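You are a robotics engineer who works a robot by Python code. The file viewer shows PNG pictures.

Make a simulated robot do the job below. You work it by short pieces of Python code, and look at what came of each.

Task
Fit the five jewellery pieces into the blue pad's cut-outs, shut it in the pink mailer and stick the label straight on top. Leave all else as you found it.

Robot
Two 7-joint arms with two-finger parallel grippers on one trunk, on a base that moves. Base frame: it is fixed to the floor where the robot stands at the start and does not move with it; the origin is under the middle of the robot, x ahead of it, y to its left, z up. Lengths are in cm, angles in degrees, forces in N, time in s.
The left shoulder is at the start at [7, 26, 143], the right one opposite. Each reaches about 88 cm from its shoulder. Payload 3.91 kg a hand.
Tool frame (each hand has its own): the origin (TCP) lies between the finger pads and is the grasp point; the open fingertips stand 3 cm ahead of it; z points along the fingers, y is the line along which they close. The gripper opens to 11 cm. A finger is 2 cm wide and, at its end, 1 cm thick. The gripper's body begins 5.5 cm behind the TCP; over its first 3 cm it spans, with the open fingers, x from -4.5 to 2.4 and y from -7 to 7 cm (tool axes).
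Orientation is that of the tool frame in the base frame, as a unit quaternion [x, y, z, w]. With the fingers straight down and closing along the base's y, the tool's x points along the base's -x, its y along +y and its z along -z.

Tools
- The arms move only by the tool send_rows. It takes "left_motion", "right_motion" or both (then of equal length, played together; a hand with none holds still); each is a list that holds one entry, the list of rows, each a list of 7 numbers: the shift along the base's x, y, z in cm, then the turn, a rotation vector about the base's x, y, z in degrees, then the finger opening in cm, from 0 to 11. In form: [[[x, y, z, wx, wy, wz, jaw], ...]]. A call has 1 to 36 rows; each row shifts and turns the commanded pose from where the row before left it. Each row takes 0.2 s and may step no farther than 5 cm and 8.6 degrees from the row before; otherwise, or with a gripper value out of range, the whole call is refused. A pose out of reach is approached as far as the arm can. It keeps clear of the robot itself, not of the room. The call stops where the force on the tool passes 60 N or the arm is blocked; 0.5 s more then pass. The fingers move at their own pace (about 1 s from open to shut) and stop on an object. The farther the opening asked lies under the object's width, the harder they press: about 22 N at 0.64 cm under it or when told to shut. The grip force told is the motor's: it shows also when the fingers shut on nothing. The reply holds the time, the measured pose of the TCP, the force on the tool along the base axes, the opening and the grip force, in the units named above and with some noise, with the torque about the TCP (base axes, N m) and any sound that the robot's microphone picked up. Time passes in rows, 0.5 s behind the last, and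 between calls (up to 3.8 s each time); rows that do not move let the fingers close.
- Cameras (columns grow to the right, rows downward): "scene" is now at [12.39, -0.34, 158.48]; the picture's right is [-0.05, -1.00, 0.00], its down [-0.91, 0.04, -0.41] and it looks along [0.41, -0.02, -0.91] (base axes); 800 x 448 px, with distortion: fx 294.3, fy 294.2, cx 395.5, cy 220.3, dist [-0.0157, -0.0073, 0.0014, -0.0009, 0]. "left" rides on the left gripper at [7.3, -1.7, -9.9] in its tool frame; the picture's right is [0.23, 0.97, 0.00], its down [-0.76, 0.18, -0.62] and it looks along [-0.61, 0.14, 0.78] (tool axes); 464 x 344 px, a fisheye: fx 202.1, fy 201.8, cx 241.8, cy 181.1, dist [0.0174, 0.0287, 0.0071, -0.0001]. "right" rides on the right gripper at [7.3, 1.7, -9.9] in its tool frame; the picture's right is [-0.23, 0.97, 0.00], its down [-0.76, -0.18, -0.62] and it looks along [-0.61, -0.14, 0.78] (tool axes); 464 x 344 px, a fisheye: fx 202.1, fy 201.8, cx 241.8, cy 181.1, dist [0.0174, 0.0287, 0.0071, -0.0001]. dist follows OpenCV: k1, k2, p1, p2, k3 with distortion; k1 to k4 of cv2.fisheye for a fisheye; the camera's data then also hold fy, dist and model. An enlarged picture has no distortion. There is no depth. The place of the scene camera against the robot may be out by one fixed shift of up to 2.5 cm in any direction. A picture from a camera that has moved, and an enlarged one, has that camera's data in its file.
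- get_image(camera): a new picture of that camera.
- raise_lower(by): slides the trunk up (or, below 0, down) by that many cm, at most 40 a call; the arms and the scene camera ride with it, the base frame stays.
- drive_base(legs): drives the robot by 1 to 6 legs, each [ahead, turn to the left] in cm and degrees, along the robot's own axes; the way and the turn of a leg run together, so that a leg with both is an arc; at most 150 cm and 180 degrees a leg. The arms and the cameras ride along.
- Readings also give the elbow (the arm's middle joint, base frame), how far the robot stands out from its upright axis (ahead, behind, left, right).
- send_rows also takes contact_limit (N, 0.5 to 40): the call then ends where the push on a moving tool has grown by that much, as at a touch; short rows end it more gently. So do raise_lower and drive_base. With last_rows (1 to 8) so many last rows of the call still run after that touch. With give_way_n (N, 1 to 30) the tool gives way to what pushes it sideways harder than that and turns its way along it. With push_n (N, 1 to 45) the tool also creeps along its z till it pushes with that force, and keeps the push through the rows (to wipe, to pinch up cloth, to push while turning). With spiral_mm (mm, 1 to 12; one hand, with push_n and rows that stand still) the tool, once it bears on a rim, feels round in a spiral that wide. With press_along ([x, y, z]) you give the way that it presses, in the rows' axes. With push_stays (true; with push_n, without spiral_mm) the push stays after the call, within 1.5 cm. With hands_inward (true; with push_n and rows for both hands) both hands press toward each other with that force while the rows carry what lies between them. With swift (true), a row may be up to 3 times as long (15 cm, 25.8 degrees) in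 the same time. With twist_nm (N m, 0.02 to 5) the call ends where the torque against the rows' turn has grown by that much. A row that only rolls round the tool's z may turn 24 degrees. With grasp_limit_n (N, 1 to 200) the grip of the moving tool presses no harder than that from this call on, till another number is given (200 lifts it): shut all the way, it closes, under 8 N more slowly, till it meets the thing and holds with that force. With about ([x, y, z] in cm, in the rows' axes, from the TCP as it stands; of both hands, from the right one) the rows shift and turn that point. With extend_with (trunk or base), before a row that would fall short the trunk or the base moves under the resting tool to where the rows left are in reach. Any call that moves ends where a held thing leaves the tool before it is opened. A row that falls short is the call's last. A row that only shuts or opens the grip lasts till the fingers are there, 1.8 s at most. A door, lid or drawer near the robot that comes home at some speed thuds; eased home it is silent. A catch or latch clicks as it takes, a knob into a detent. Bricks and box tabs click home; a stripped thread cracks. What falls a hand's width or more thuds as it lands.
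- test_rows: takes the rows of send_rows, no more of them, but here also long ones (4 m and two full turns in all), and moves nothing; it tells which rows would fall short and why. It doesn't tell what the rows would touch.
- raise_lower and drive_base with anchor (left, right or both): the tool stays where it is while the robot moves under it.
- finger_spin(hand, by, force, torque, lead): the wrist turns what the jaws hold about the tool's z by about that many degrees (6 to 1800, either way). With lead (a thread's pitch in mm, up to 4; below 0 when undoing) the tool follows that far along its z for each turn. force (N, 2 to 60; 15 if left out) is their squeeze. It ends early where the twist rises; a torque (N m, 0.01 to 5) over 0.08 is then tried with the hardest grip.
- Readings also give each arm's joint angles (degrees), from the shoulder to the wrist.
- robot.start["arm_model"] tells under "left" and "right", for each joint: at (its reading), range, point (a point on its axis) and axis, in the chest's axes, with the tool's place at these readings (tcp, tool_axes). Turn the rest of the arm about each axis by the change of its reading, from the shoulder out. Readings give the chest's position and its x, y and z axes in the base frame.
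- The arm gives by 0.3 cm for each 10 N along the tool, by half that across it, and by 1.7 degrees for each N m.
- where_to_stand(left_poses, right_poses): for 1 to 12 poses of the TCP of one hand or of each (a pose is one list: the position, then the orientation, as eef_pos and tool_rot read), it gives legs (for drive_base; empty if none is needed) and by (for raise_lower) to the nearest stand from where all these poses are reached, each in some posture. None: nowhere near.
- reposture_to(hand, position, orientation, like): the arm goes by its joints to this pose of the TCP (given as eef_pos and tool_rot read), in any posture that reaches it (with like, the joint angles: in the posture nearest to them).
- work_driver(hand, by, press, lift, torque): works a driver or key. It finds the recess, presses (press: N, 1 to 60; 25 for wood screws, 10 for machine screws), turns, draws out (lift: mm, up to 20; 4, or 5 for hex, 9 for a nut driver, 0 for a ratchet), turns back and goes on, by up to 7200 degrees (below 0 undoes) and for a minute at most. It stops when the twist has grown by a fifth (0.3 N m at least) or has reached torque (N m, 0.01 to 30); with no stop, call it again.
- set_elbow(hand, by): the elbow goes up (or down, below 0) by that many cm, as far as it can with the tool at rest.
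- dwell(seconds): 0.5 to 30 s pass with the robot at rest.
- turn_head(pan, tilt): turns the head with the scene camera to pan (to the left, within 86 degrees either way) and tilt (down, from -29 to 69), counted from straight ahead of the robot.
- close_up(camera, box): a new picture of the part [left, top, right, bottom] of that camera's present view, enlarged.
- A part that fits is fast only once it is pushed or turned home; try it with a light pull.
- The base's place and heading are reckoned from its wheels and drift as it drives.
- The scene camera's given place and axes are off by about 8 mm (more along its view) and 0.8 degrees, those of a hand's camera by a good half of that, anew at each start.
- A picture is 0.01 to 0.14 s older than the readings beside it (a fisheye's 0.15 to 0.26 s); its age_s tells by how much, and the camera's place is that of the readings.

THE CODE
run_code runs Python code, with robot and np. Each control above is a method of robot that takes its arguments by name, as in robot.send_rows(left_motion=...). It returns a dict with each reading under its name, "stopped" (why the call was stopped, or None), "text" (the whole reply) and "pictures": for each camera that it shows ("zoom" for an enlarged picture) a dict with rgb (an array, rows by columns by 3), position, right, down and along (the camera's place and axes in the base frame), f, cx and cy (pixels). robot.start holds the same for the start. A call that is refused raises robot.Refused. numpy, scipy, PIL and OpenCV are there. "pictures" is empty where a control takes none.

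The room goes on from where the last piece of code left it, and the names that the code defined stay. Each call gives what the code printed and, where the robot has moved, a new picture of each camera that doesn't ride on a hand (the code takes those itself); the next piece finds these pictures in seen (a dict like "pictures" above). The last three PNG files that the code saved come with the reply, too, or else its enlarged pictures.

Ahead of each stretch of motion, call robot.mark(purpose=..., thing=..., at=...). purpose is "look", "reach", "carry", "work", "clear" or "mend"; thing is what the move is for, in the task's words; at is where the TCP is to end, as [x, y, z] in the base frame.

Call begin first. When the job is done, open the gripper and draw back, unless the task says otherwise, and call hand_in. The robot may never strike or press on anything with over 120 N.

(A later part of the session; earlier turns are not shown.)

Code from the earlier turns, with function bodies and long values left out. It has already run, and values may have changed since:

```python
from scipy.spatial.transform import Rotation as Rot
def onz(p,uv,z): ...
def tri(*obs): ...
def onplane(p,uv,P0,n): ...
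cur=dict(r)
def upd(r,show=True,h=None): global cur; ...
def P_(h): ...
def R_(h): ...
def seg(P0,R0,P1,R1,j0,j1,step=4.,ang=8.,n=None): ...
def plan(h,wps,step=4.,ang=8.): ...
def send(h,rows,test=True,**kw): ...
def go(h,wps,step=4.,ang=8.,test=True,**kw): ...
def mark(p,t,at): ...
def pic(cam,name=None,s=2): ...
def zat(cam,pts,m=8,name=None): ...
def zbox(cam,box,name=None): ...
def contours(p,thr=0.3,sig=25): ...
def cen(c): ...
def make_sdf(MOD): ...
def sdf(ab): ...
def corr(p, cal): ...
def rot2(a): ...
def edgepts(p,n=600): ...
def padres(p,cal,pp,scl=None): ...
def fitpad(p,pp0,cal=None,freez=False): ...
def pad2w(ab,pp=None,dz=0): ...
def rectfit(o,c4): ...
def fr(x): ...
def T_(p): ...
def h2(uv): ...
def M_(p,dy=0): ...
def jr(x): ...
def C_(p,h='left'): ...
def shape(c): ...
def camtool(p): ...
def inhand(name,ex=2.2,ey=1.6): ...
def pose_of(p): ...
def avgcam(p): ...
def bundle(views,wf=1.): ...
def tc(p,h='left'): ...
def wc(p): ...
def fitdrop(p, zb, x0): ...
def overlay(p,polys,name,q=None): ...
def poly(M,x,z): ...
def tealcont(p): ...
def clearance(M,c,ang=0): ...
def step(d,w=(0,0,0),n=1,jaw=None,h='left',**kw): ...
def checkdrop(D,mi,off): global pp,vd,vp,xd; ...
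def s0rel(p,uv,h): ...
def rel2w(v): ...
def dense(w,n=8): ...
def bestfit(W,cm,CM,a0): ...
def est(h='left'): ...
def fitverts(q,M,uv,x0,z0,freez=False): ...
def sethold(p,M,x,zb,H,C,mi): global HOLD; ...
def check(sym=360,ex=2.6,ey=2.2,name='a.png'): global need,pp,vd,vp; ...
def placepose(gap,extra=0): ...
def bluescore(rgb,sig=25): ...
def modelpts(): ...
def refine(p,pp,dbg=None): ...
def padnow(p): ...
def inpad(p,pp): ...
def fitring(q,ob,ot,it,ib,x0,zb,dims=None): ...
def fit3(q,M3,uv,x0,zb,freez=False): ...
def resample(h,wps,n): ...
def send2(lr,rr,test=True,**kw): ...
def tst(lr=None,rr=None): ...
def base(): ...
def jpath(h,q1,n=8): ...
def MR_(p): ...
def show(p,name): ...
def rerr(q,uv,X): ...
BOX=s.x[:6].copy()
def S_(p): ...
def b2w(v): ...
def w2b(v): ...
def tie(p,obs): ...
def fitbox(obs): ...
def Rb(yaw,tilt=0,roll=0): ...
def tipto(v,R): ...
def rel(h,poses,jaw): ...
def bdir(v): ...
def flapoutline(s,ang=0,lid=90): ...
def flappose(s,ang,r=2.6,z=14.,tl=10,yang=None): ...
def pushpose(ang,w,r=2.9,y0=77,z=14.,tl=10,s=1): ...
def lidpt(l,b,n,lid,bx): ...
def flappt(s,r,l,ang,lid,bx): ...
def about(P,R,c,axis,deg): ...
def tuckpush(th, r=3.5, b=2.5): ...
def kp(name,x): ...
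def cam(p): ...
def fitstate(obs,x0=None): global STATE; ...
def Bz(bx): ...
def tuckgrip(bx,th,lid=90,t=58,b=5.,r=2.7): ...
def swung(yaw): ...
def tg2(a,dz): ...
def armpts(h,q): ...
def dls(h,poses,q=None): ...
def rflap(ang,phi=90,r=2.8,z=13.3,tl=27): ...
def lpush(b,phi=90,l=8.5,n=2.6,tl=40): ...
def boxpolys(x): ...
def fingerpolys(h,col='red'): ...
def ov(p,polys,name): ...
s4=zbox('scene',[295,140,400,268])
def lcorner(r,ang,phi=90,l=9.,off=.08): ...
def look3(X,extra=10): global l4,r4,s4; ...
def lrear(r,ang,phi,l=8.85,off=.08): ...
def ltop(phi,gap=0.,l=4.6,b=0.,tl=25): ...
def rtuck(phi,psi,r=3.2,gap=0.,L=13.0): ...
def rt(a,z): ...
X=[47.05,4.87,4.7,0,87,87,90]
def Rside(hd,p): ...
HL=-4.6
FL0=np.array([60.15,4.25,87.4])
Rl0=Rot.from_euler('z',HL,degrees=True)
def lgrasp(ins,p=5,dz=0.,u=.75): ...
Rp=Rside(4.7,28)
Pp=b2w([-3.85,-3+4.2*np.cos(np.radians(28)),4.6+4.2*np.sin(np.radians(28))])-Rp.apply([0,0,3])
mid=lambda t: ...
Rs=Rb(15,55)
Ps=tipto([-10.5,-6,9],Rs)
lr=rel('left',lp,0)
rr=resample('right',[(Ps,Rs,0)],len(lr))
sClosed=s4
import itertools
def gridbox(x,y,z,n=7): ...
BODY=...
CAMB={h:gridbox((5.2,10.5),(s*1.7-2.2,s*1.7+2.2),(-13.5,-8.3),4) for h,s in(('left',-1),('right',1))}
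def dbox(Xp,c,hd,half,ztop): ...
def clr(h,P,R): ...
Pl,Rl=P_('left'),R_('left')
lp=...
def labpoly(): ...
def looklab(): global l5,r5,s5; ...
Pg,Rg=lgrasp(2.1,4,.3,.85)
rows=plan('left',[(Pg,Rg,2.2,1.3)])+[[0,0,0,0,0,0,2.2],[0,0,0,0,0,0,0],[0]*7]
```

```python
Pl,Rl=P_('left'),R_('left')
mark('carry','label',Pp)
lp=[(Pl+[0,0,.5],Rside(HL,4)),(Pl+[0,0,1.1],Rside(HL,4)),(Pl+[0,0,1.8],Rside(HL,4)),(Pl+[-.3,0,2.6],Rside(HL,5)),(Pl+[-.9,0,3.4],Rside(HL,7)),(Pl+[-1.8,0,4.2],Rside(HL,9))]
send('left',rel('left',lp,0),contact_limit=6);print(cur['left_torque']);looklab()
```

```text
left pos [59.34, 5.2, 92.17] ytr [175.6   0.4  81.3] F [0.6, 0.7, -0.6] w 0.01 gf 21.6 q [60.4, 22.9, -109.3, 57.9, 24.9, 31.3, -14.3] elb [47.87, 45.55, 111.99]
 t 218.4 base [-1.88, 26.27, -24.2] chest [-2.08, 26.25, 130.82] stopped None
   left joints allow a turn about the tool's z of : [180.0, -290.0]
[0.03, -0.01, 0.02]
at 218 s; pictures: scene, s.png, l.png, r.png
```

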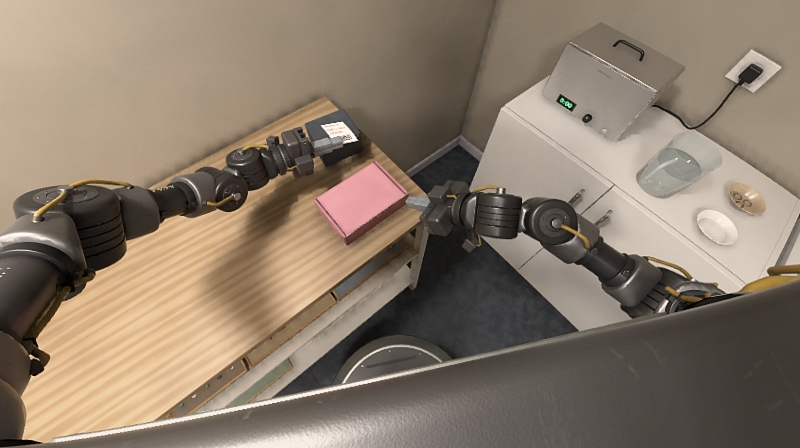

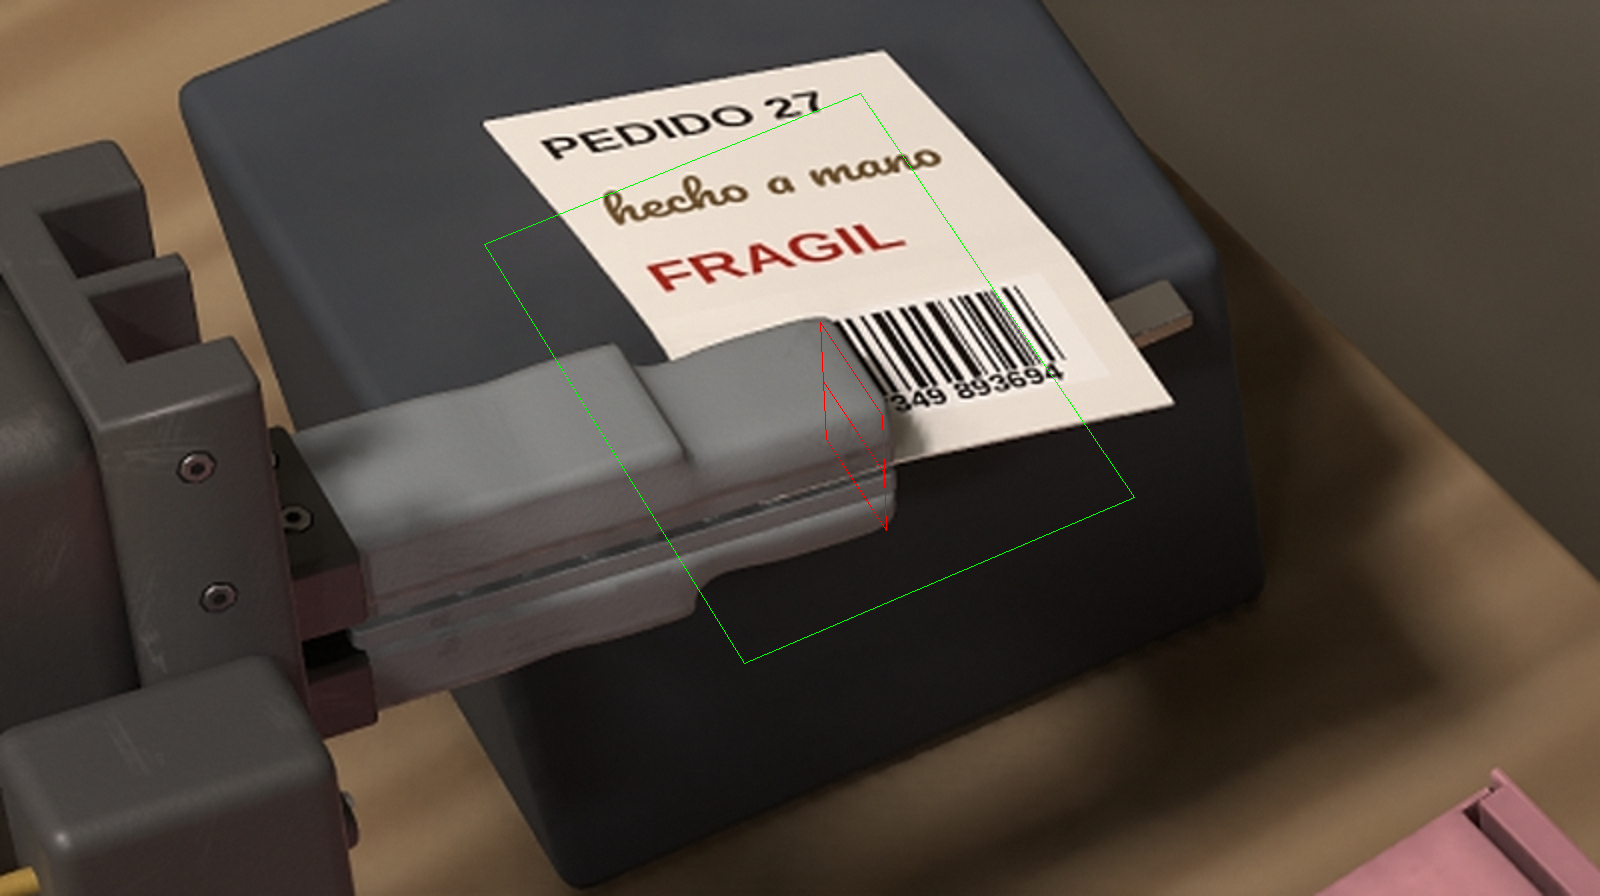

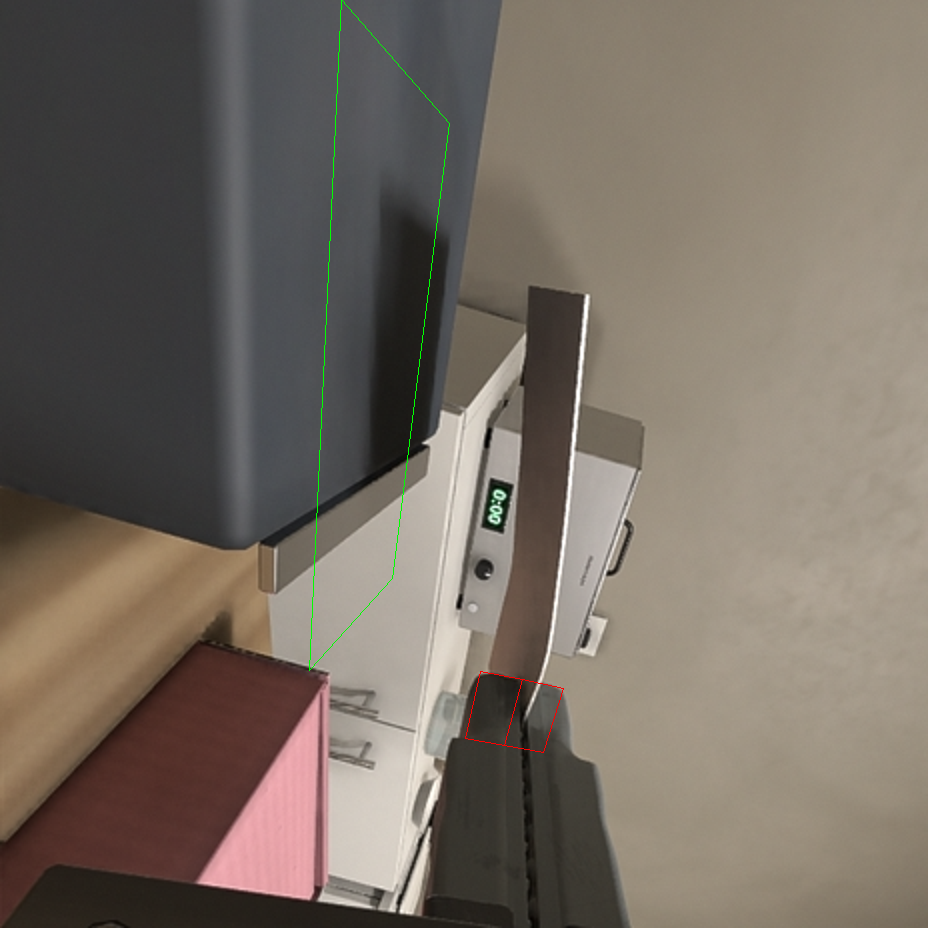

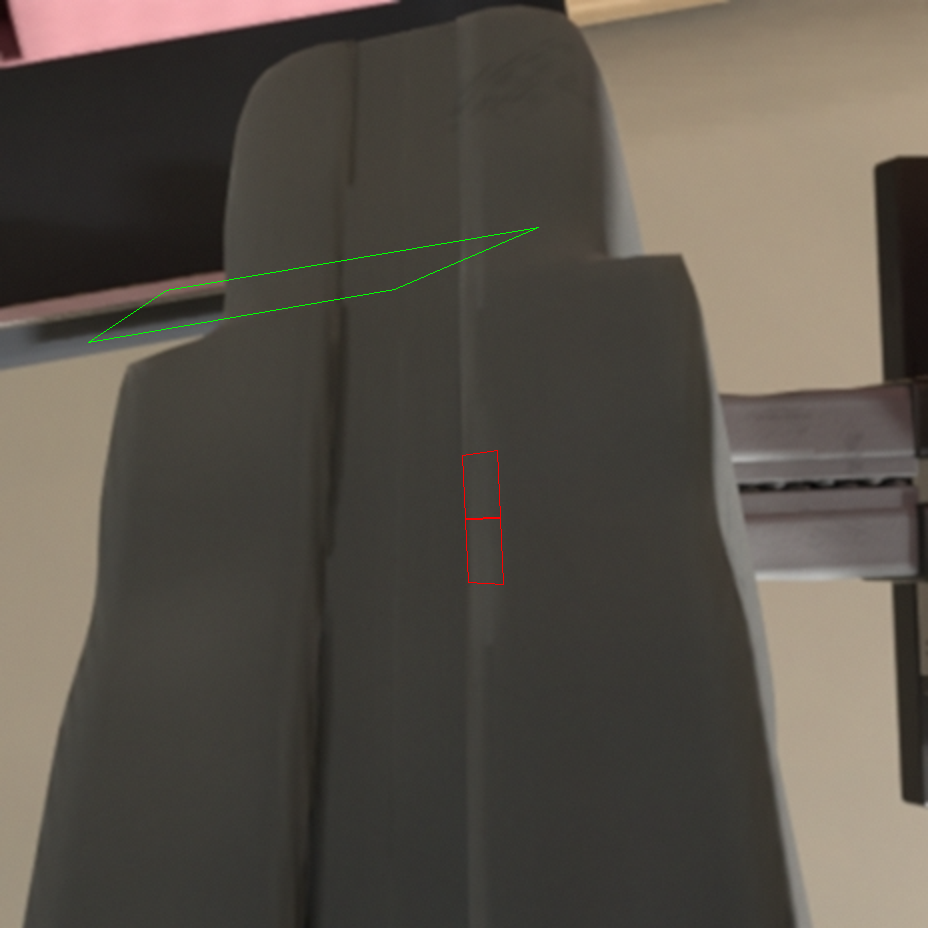

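```python
Pl,Rl=P_('left'),R_('left')
off=np.array([.22,-.2,0])  # scene minus left-hand frame
qs=dict(cam(s5));qs['position']=np.asarray(qs['position'])-off
T={}
for k,a,b in(('BL',(483,122),(588,295)),('BR',(884,51),(529,286)),('KL',(625,297),(548,655)),('KR',(1060,240),(512,560))):
    Pt,e=tri((qs,h2(a)),(cam(l5),h2(b)));T[k]=Rl.inv().apply(Pt-Pl);print(k,Pt,T[k],np.round(e,2))
for y in(0,-.2,-.4):
    Pt=onplane(qs,h2([(1175,404),(905,461)]),Pl+Rl.apply([0,y,0]),Rl.apply([0,1,0]));print(Rl.inv().apply(Pt-Pl))
print(np.linalg.norm(T['BL']-T['BR']),np.linalg.norm(T['KL']-T['KR']))
```

```text
BL [67.3   3.69 91.15] [ 8.06 -0.82  1.02] [0.01 0.01]
BR [66.82 -2.15 89.62] [ 8.05 -1.44  7.05] [0.04 0.04]
KL [62.02  4.04 92.18] [2.76 0.17 0.93] [0.17 0.17]
KR [61.14 -1.9  90.64] [ 2.35 -0.45  7.09] [0.09 0.09]
[[-1.5  -0.    6.91]
 [-1.1   0.    3.16]]
[[-1.3  -0.2   7.01]
 [-0.9  -0.2   3.25]]
[[-1.1  -0.4   7.11]
 [-0.7  -0.4   3.33]]
6.059918618792664 6.199431386115711
at 218 s; pictures: none, as the robot has not moved
```

```python
xs=fitstate([(sClosed,{'FLt':(656,772),'FRt':(1250,353),'BLt':(368,419),'BRt':(947,51),'FLb':(687,840)})],X)
BS=xs[:3].copy();BOX[:3]=[BS[0]-.22,BS[1]+.1,BS[2]];print(BOX)
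TBL,TBR=np.array([8.06,-.82,1.02]),np.array([8.05,-1.44,7.05])
def lplace(z,roll=8,p=3,b=4.95,aback=4.85,dy=0):
    R=Rside(BOX[2]+dy,p)*Rot.from_euler('z',-roll,degrees=True)
    d=Bz(BOX).inv().apply(R.apply((TBL+TBR)/2));return b2w([aback-d[0],b,z]),R
Ph,Rh=lplace(8.7,b=5.15);print(w2b(Ph+Rh.apply([TBL,TBR])),clr('left',Ph,Rh),clr('left',*lplace(6.9)))
Pl,Rl=P_('left'),R_('left')
Pm=lplace(12.2,b=5.9)[0]+bdir([2,0,0]);Pn=lplace(10.8,b=5.6)[0]
lr=resample('left',[(Pm,Rh,0)],5)+seg(Pm,Rh,Pn,Rh,0,0,2.6,8)+seg(Pn,Rh,Ph,Rh,0,0,1.1,8)+[[0]*7]
for t in np.linspace(0,1,6): print(clr('left',Pl+t*(Pm-Pl),Rot.from_rotvec((Rh*Rl.inv()).as_rotvec()*t)*Rl))
RP=Rb(50,15);Pq=tipto([2.5,-5,9],RP)
rr=resample('right',[(Pq,RP,0)],len(lr)-1)+[[0]*7]
print(dls('right',[(Pq,RP),(tipto([3.6,.9,4.7],RP),RP),(tipto([-3.6,.9,4.7],RP),RP)]));tst(lr,rr)
```

```text
state [47.09  4.77  4.97  0.   87.   87.   90.  ] [0.03 0.03 0.03 0.03 0.05]
[46.87  4.87  4.97  6.7   9.75  4.52]
[[ 4.9   4.23  6.72]
 [ 4.8  -1.76  5.79]] [ 1.06 16.13  2.69] [ 0.77 15.96  0.89]
[4.68 4.59 7.05]
[2.45 7.11 6.86]
[2.08 9.03 6.68]
[ 1.71 10.8   6.5 ]
[ 1.67 13.24  6.34]
[ 2.37 16.03  6.19]
[(array([ 65.86,   7.53, -68.3 ,  64.31, -80.93, -22.05,  57.92]), np.float64(3.7751768761450665e-14)), (array([ 62.52,   0.36, -71.61,  57.68, -74.4 , -24.94,  56.09]), np.float64(3.1540179467468695e-14)), (array([ 54.65,   8.47, -65.44,  80.19, -84.  , -33.17,  68.33]), np.float64(0.007164794989788898))]
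every row is in reach
at 218 s; pictures: scene
```

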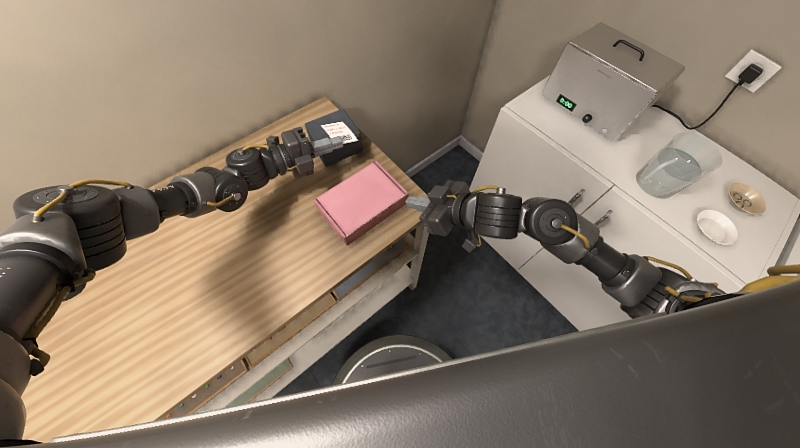

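```python
RP=Rb(42,24);Pq=tipto([2.5,-5,9],RP)
rr=resample('right',[(Pq,RP,0)],len(lr)-1)+[[0]*7]
print([q.round(0) for q,e in dls('right',[(Pq,RP),(tipto([3.6,.9,4.7],RP),RP),(tipto([-3.6,.9,4.7],RP),RP)])])
mark('carry','label',lplace(6.9)[0])
send2(lr,rr)
def lookp():
    global s5,l5,r5
    cs=np.array([kp(k,[*BOX[:3],0,0,0,0]) for k in('FLt','FRt','BRt','BLt')])
    s5=zat('scene',np.r_[cs,b2w([[0,13,12],[-5,13,12]])],4);show(s5,'s.png')
    pts=b2w([[a,b,z] for a in(-6,6) for b in(-3,5) for z in(4,9)])
    l5=zat('left',np.r_[pts,cs[[0]]],8,'l.png');r5=zat('right',np.r_[pts,cs[[0,3]]],8,'r.png')
lookp()
```

```text
[array([ 59.,  13., -61.,  74., -76., -26.,  62.]), array([ 55.,   7., -64.,  69., -69., -30.,  59.]), array([ 47.,  14., -59.,  88., -77., -37.,  69.])]
left pos [43.48, 9.86, 88.56] ytr [-174.7    8.    86.7] F [0.3, -0.8, 0.7] w 0.01 gf 21.9 q [46.3, 31.1, -111.9, 89.5, 39.0, 7.3, -28.8] elb [43.47, 52.92, 106.72]
right pos [49.16, -0.78, 91.73] ytr [46.8 23.7  0.2] F [0.1, 0.2, -0.1] w 0.0 gf 14.1 q [60.1, 14.3, -63.7, 74.9, -74.1, -23.9, 63.5] elb [20.95, -19.91, 113.35]
 t 220.9 base [-1.88, 26.27, -24.2] chest [-2.05, 26.28, 130.84] stopped None
   left joints allow a turn about the tool's z of : [150.0, -260.0]
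   right joints allow a turn about the tool's z of : [110.0, -280.0]
at 221 s; pictures: scene, s.png, l.png, r.png
```

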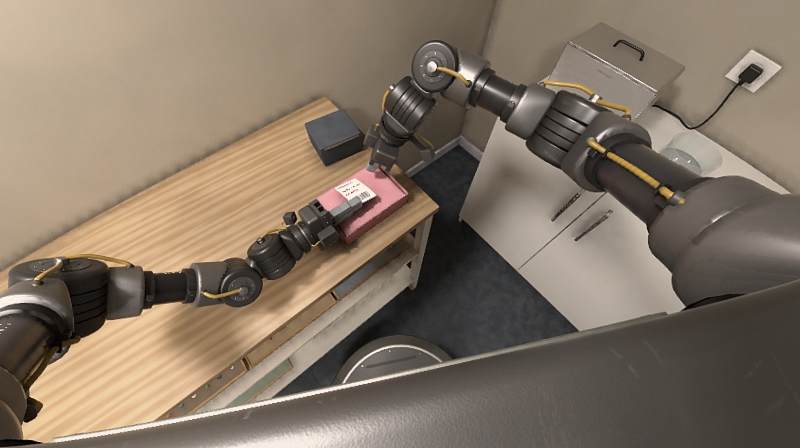

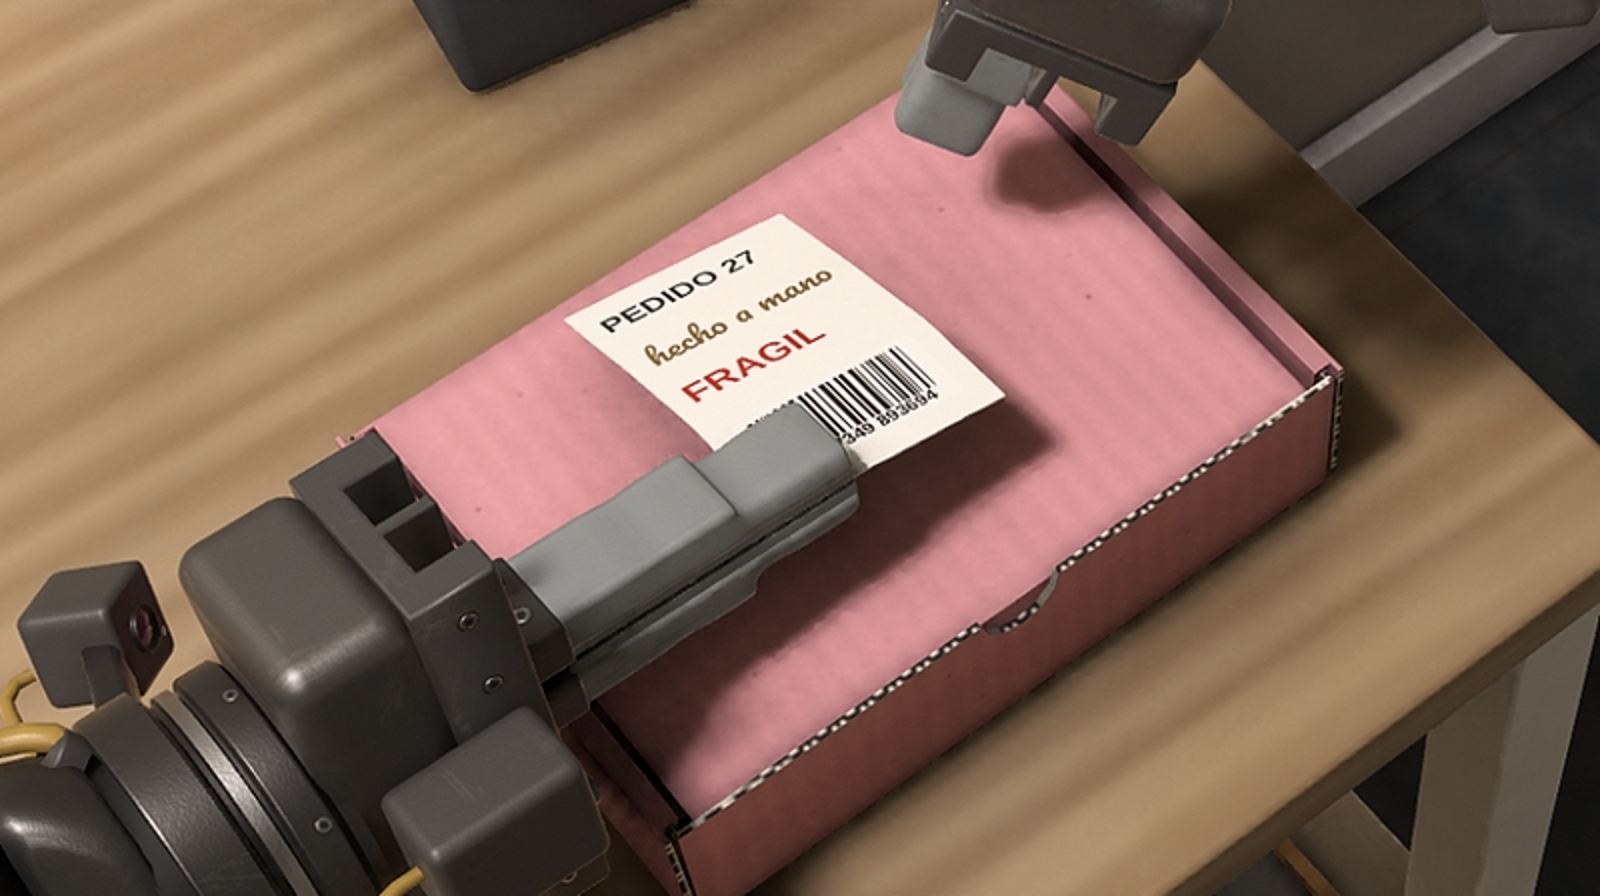

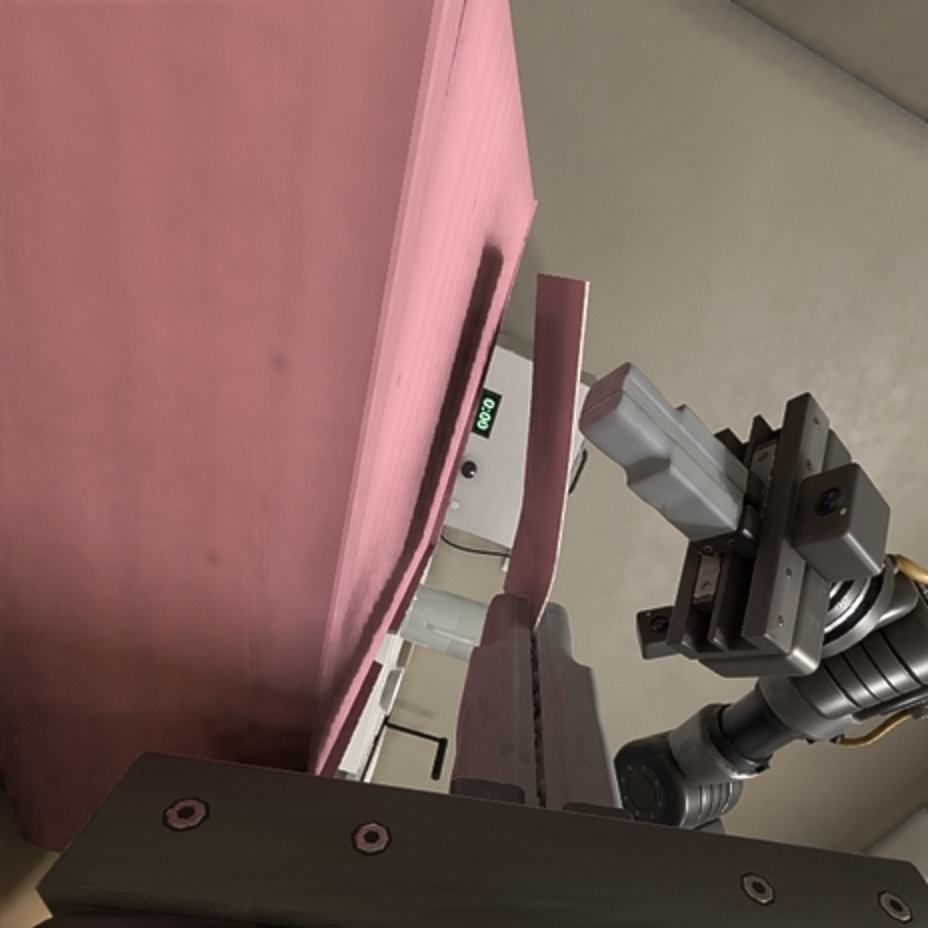

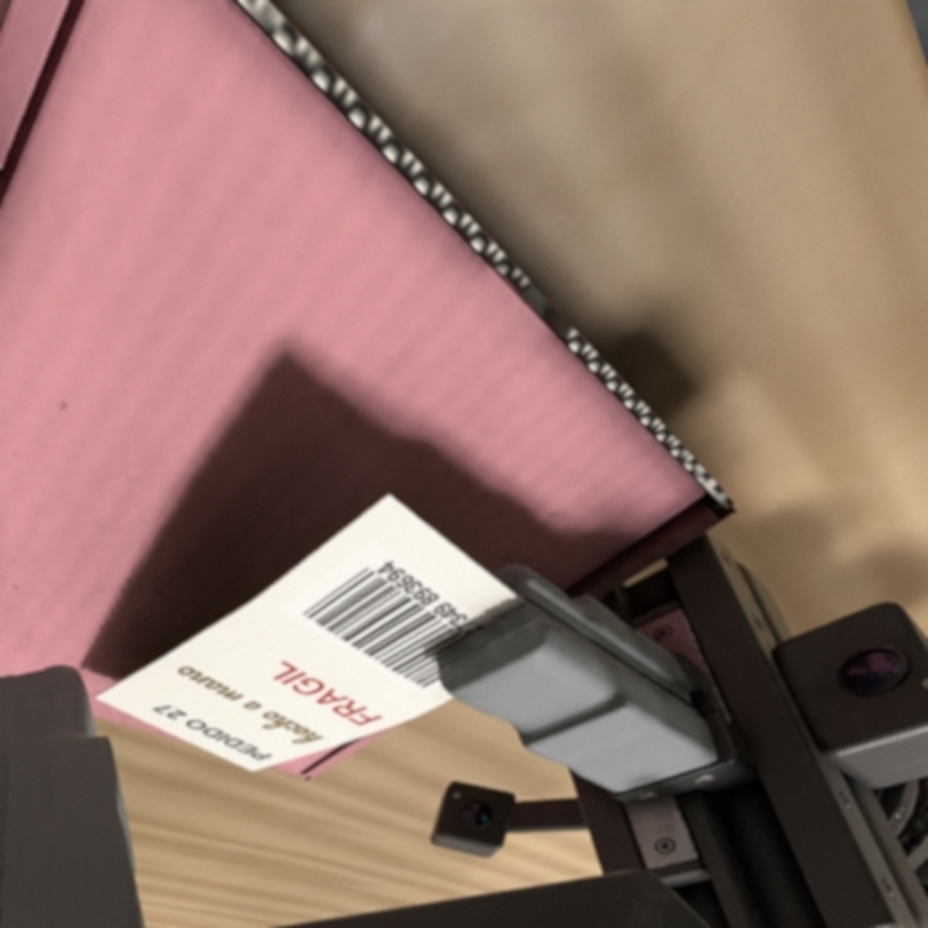

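```python
def T2(a,b): return w2b(tri((cam(s5),h2(a)),(cam(r5),h2(b)))[0])
M={k:T2(a,b) for k,a,b in(('BL',(564,320),(251,771)),('BR',(781,213),(96,697)),('FR',(1005,397),(389,492)),('bFL',(665,840),(736,511)),('bBL',(336,438),(308,780)))}
for k in M: print(k,M[k])
hd=lambda d:np.degrees(np.arctan2(d[1],d[0]))
print('back edge',hd(M['BL']-M['BR'])-90,'right edge',hd(M['BR']-M['FR']),'box left',hd(M['bBL']-M['bFL']))
qs=dict(cam(s5));qs['position']=np.asarray(qs['position'])-off
A=[w2b(tri((qs,h2(a)),(cam(l5),h2(b)))[0]) for a,b in(((564,320),(588,282)),((781,213),(538,274)))];print(A,hd(A[0]-A[1])-90)
print('box in scene',w2b(onz(cam(s5),h2([(665,840),(1344,371),(336,438)]),84.6)))
print('TCP',w2b(P_('left')))
ov(s5,fingerpolys('left')+fingerpolys('right')+[(P_('left')+R_('left').apply([[2,5.5,-5.5],[-2,5.5,-5.5],[-2,-5.5,-5.5],[2,-5.5,-5.5]]),'cyan')],'s.png')
ov(r5,fingerpolys('left')+boxpolys([*BOX[:3],0,90,90,90])[:1]+[(P_('left')+R_('left').apply([[2,5.5,-5.5],[-2,5.5,-5.5],[-2,-5.5,-5.5],[2,-5.5,-5.5]]),'cyan')],'r.png')
```

```text
BL [5.03 4.03 6.57]
BR [ 4.74 -1.87  5.79]
FR [-3.92 -2.07  7.87]
bFL [-6.39  9.58  4.61]
bBL [6.99 9.56 4.59]
back edge -2.811498147237927 right edge 1.2941033942498732 box left -0.0641075309365341
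[array([4.88, 4.27, 6.67]), array([ 4.76, -1.72,  5.69])] -1.1027614531483891
box in scene [[-6.5   9.56  4.6 ]
 [-6.7  -9.84  4.6 ]
 [ 7.03  9.56  4.6 ]]
TCP [-2.95  5.26  8.56]
at 221 s; pictures: s.png, r.png
```

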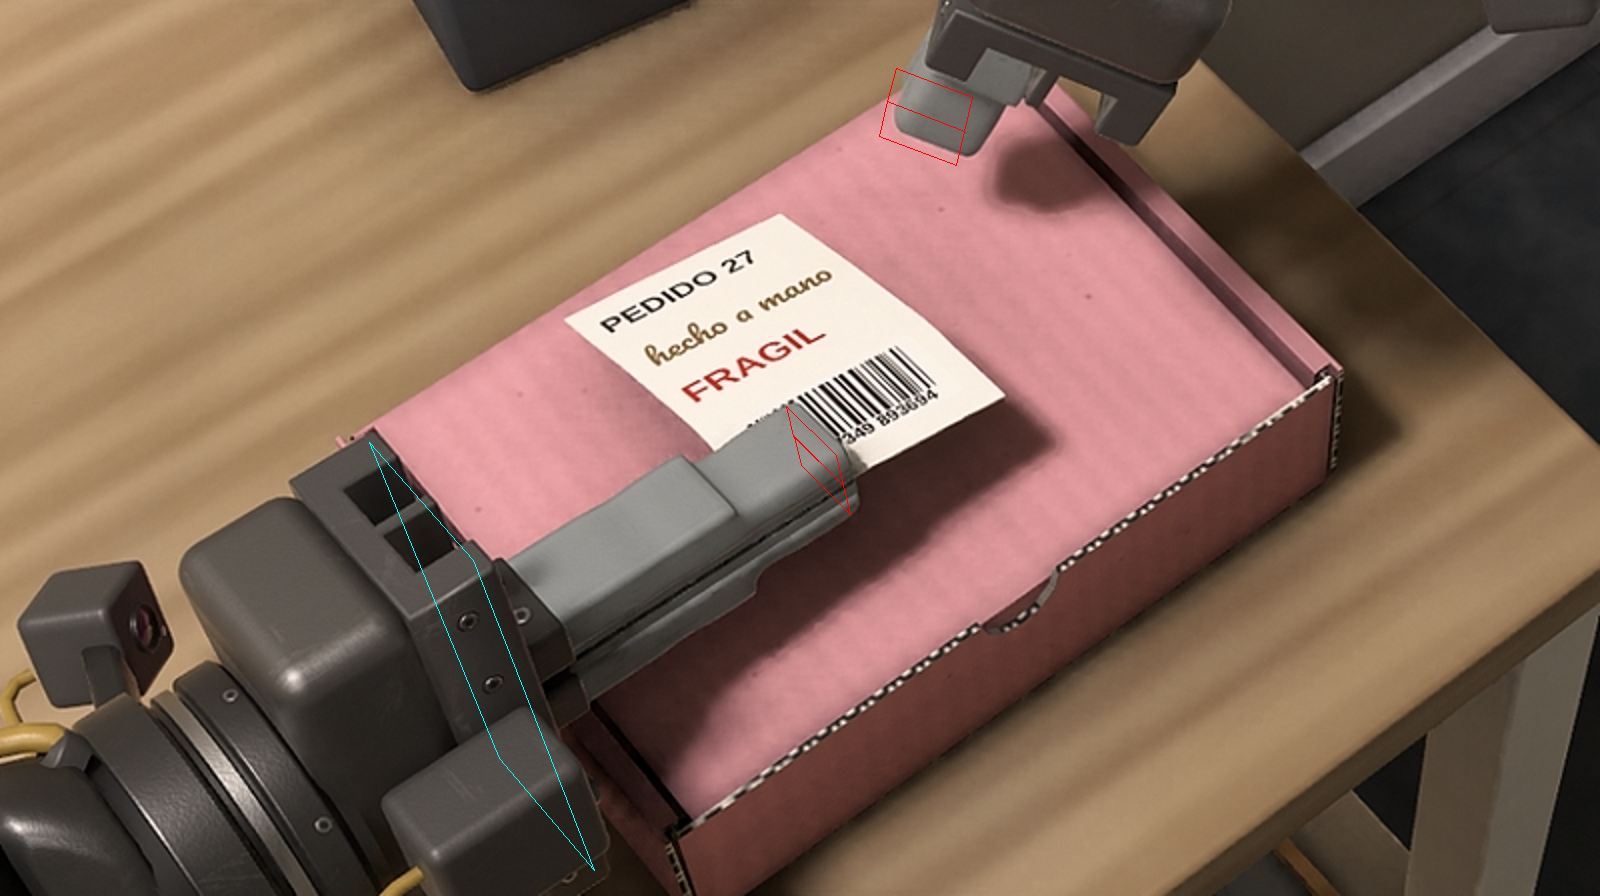

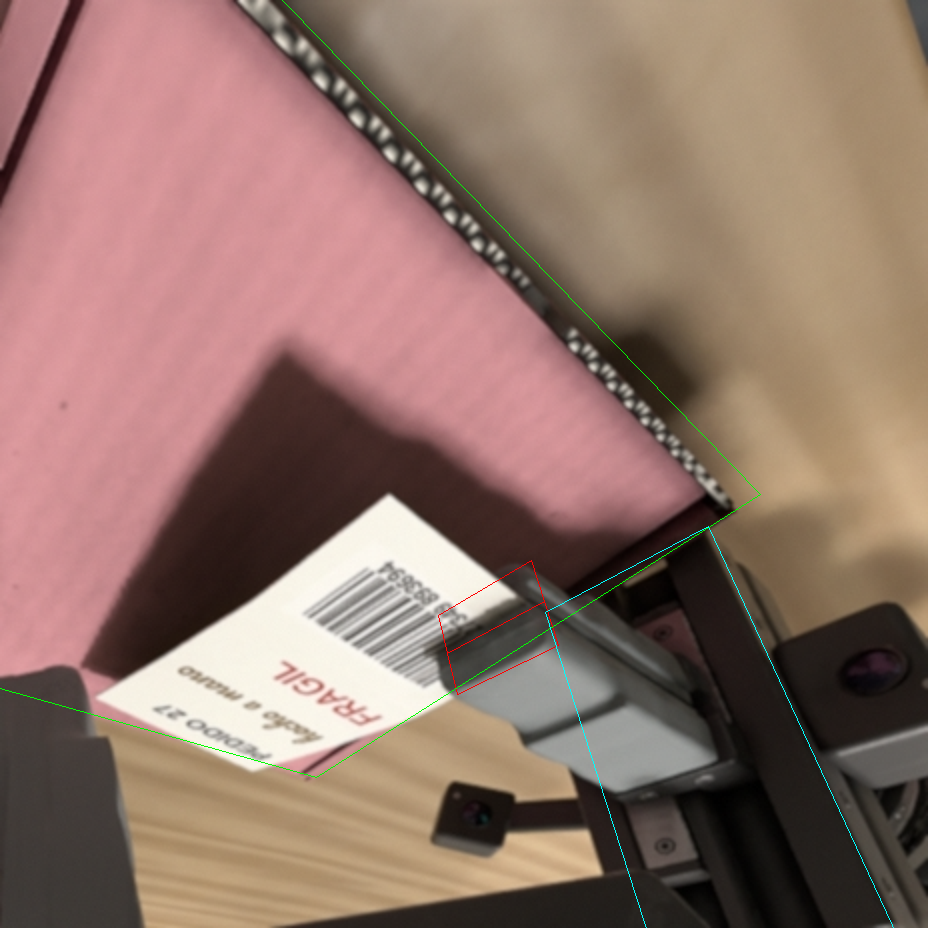

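```python
def rpress(a,b,z): return b2w([a,b,z])-RP.apply([.85,0,2.95])
P1,R1=lplace(6.9,roll=7,p=2.5,b=5.02,aback=4.75)
lr=resample('left',[(P1,R1,0)],4)+[[0]*7]
rr=resample('right',[(rpress(3.3,-.8,7.7),RP,0),(rpress(3.7,.8,6.7),RP,0)],4)+[[0]*7]
mark('carry','label',P1)
send2(lr,rr,contact_limit=5);lookp()
```

```text
left pos [43.46, 9.55, 87.04] ytr [-174.8    6.9   87.7] F [-0.2, 0.3, -0.2] w 0.01 gf 21.9 q [44.1, 29.3, -111.3, 84.9, 40.4, 10.2, -29.2] elb [42.49, 52.54, 105.18]
right pos [50.11, 5.73, 89.81] ytr [47.2 24.3  0.2] F [0.1, -0.2, 0.5] w 0.0 gf 13.9 q [60.3, 7.5, -69.9, 71.3, -68.3, -24.9, 65.6] elb [23.45, -15.69, 112.8]
 t 224.0 base [-1.88, 26.27, -24.2] chest [-2.08, 26.26, 130.87] stopped None
   left joints allow a turn about the tool's z of : [150.0, -260.0]
   right joints allow a turn about the tool's z of : [120.0, -280.0]
at 224 s; pictures: scene, s.png, l.png, r.png
```

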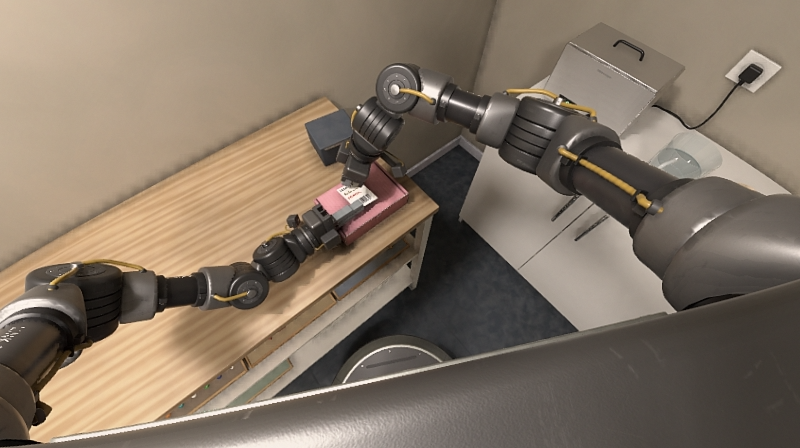

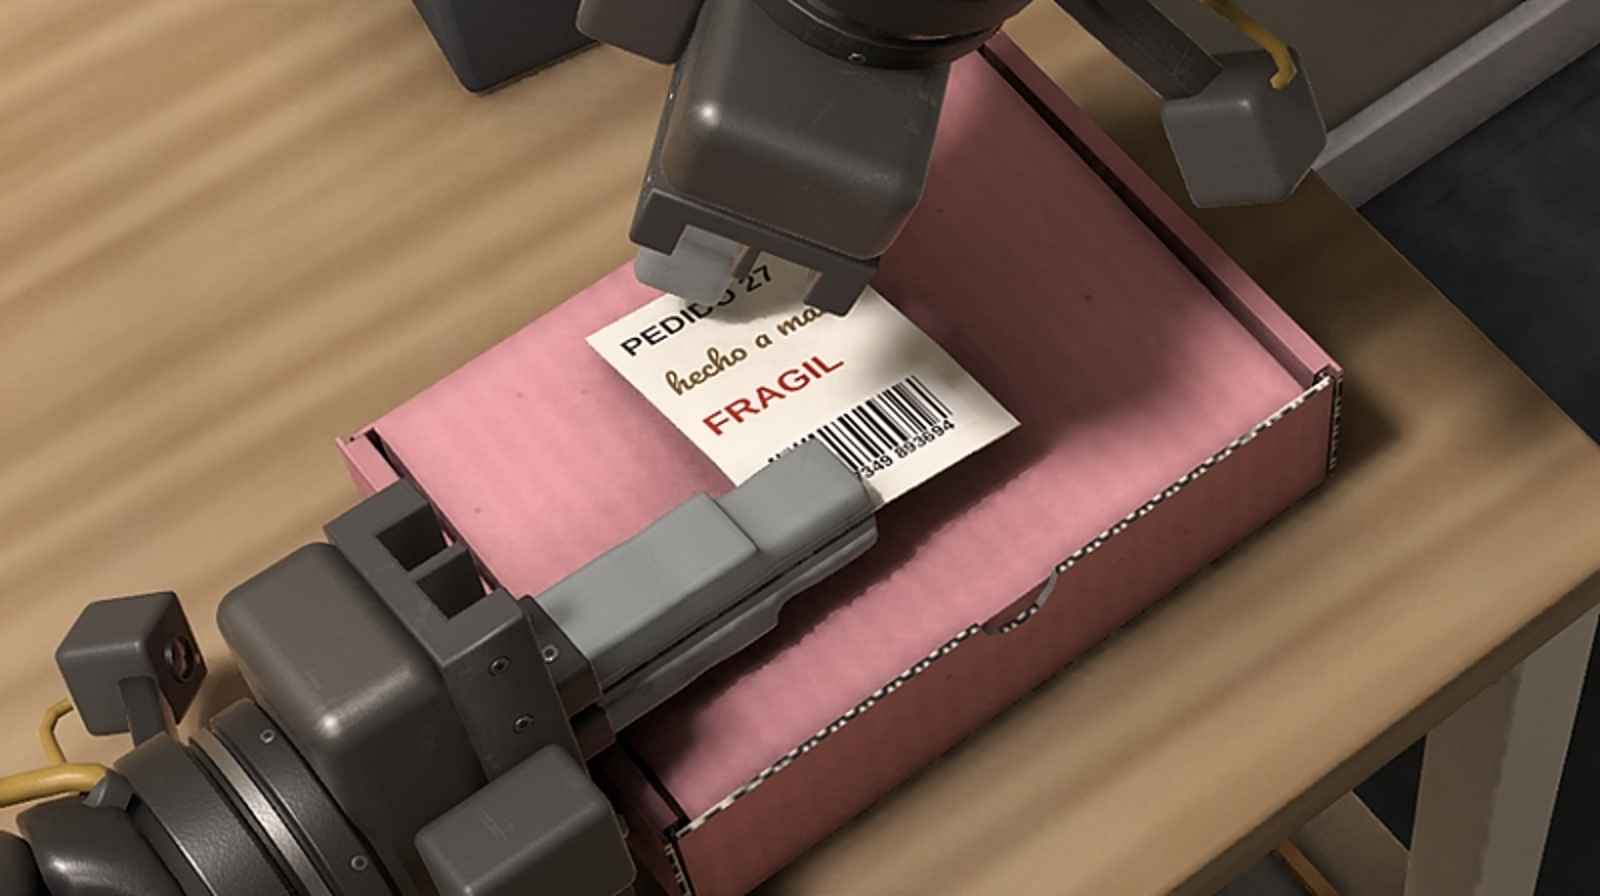

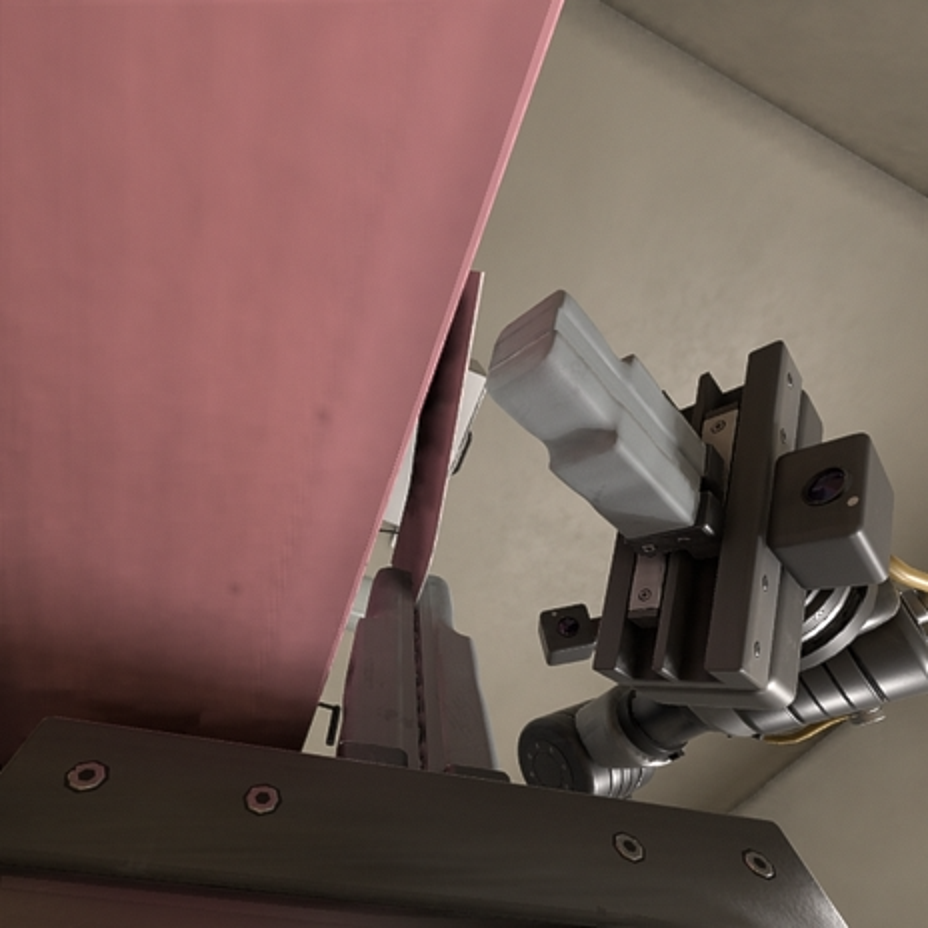

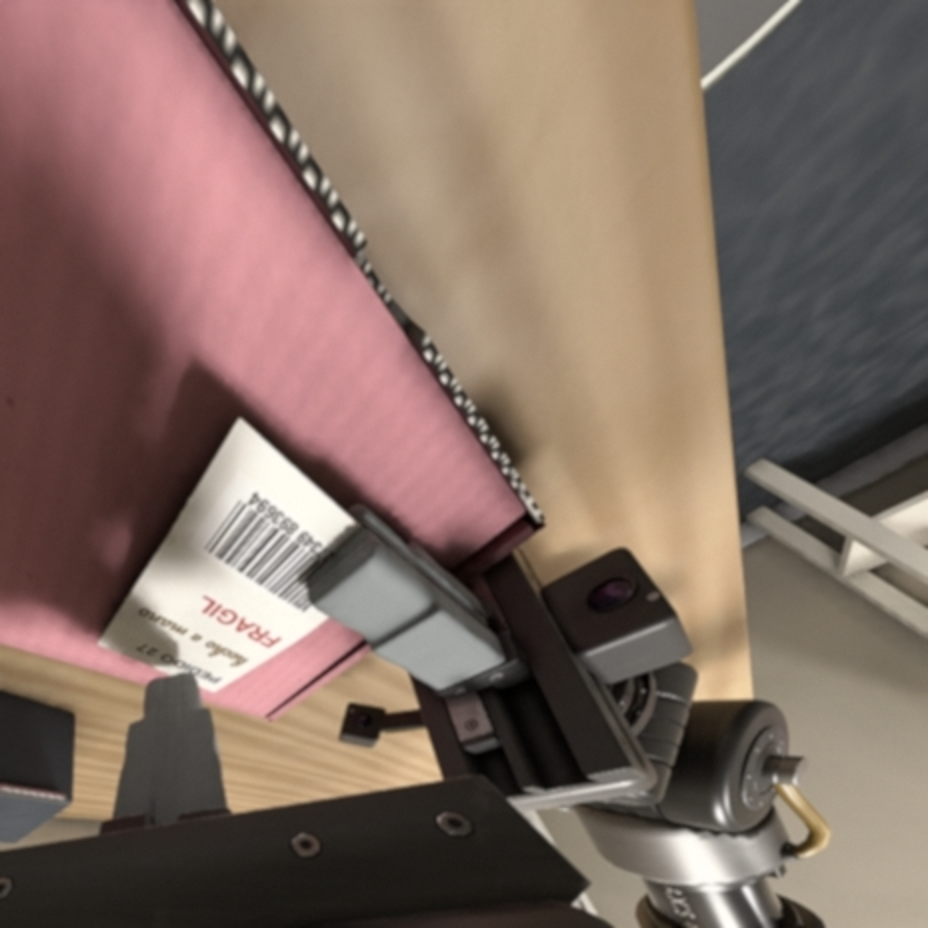

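```python
rp=[(rpress(3.75,.9,z),RP) for z in(6.0,5.4,5.0,4.8,4.6,4.45,4.3,4.15,4.0)]
Pl,Rl=P_('left'),R_('left');lp=[(Pl+min(1,i/3)*bdir([.2,0,-.3]),Rl) for i in range(len(rp))]
mark('work','label',rpress(3.75,.9,4.7))
send2(rel('left',lp,0),rel('right',rp,0),contact_limit=7);lookp();print(w2b(P_('right')+RP.apply([.85,0,2.95])),cur['left_torque'])
```

```text
left pos [43.43, 9.62, 86.59] ytr [-174.8    6.9   87.6] F [0.1, 0.8, 0.3] w 0.01 gf 21.8 q [43.8, 29.1, -111.1, 83.9, 40.4, 10.9, -28.8] elb [42.55, 52.36, 105.2]
right pos [50.19, 5.65, 87.99] ytr [46.9 24.1 -0.3] F [0.3, 0.7, 0.8] w 0.0 gf 14.5 q [59.1, 7.0, -70.8, 69.3, -65.8, -25.6, 63.5] elb [23.17, -15.25, 112.3]
 t 225.9 base [-1.88, 26.27, -24.2] chest [-2.1, 26.18, 130.81] stopped stopped in row 6 (right hand): the force on the tool changed by as much as was asked; the commanded pose now lies on the row's line, as far along as the tool got
   left joints allow a turn about the tool's z of : [160.0, -270.0]
   right joints allow a turn about the tool's z of : [150.0, -280.0]
   stopped in row 6 (right hand) : the force on the tool changed by as much as was asked; the commanded pose now lies on the row's line, as far along as the tool got
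[3.69 0.77 4.95] [0.01, 0.0, 0.04]
at 226 s; pictures: scene, s.png, l.png, r.png
```

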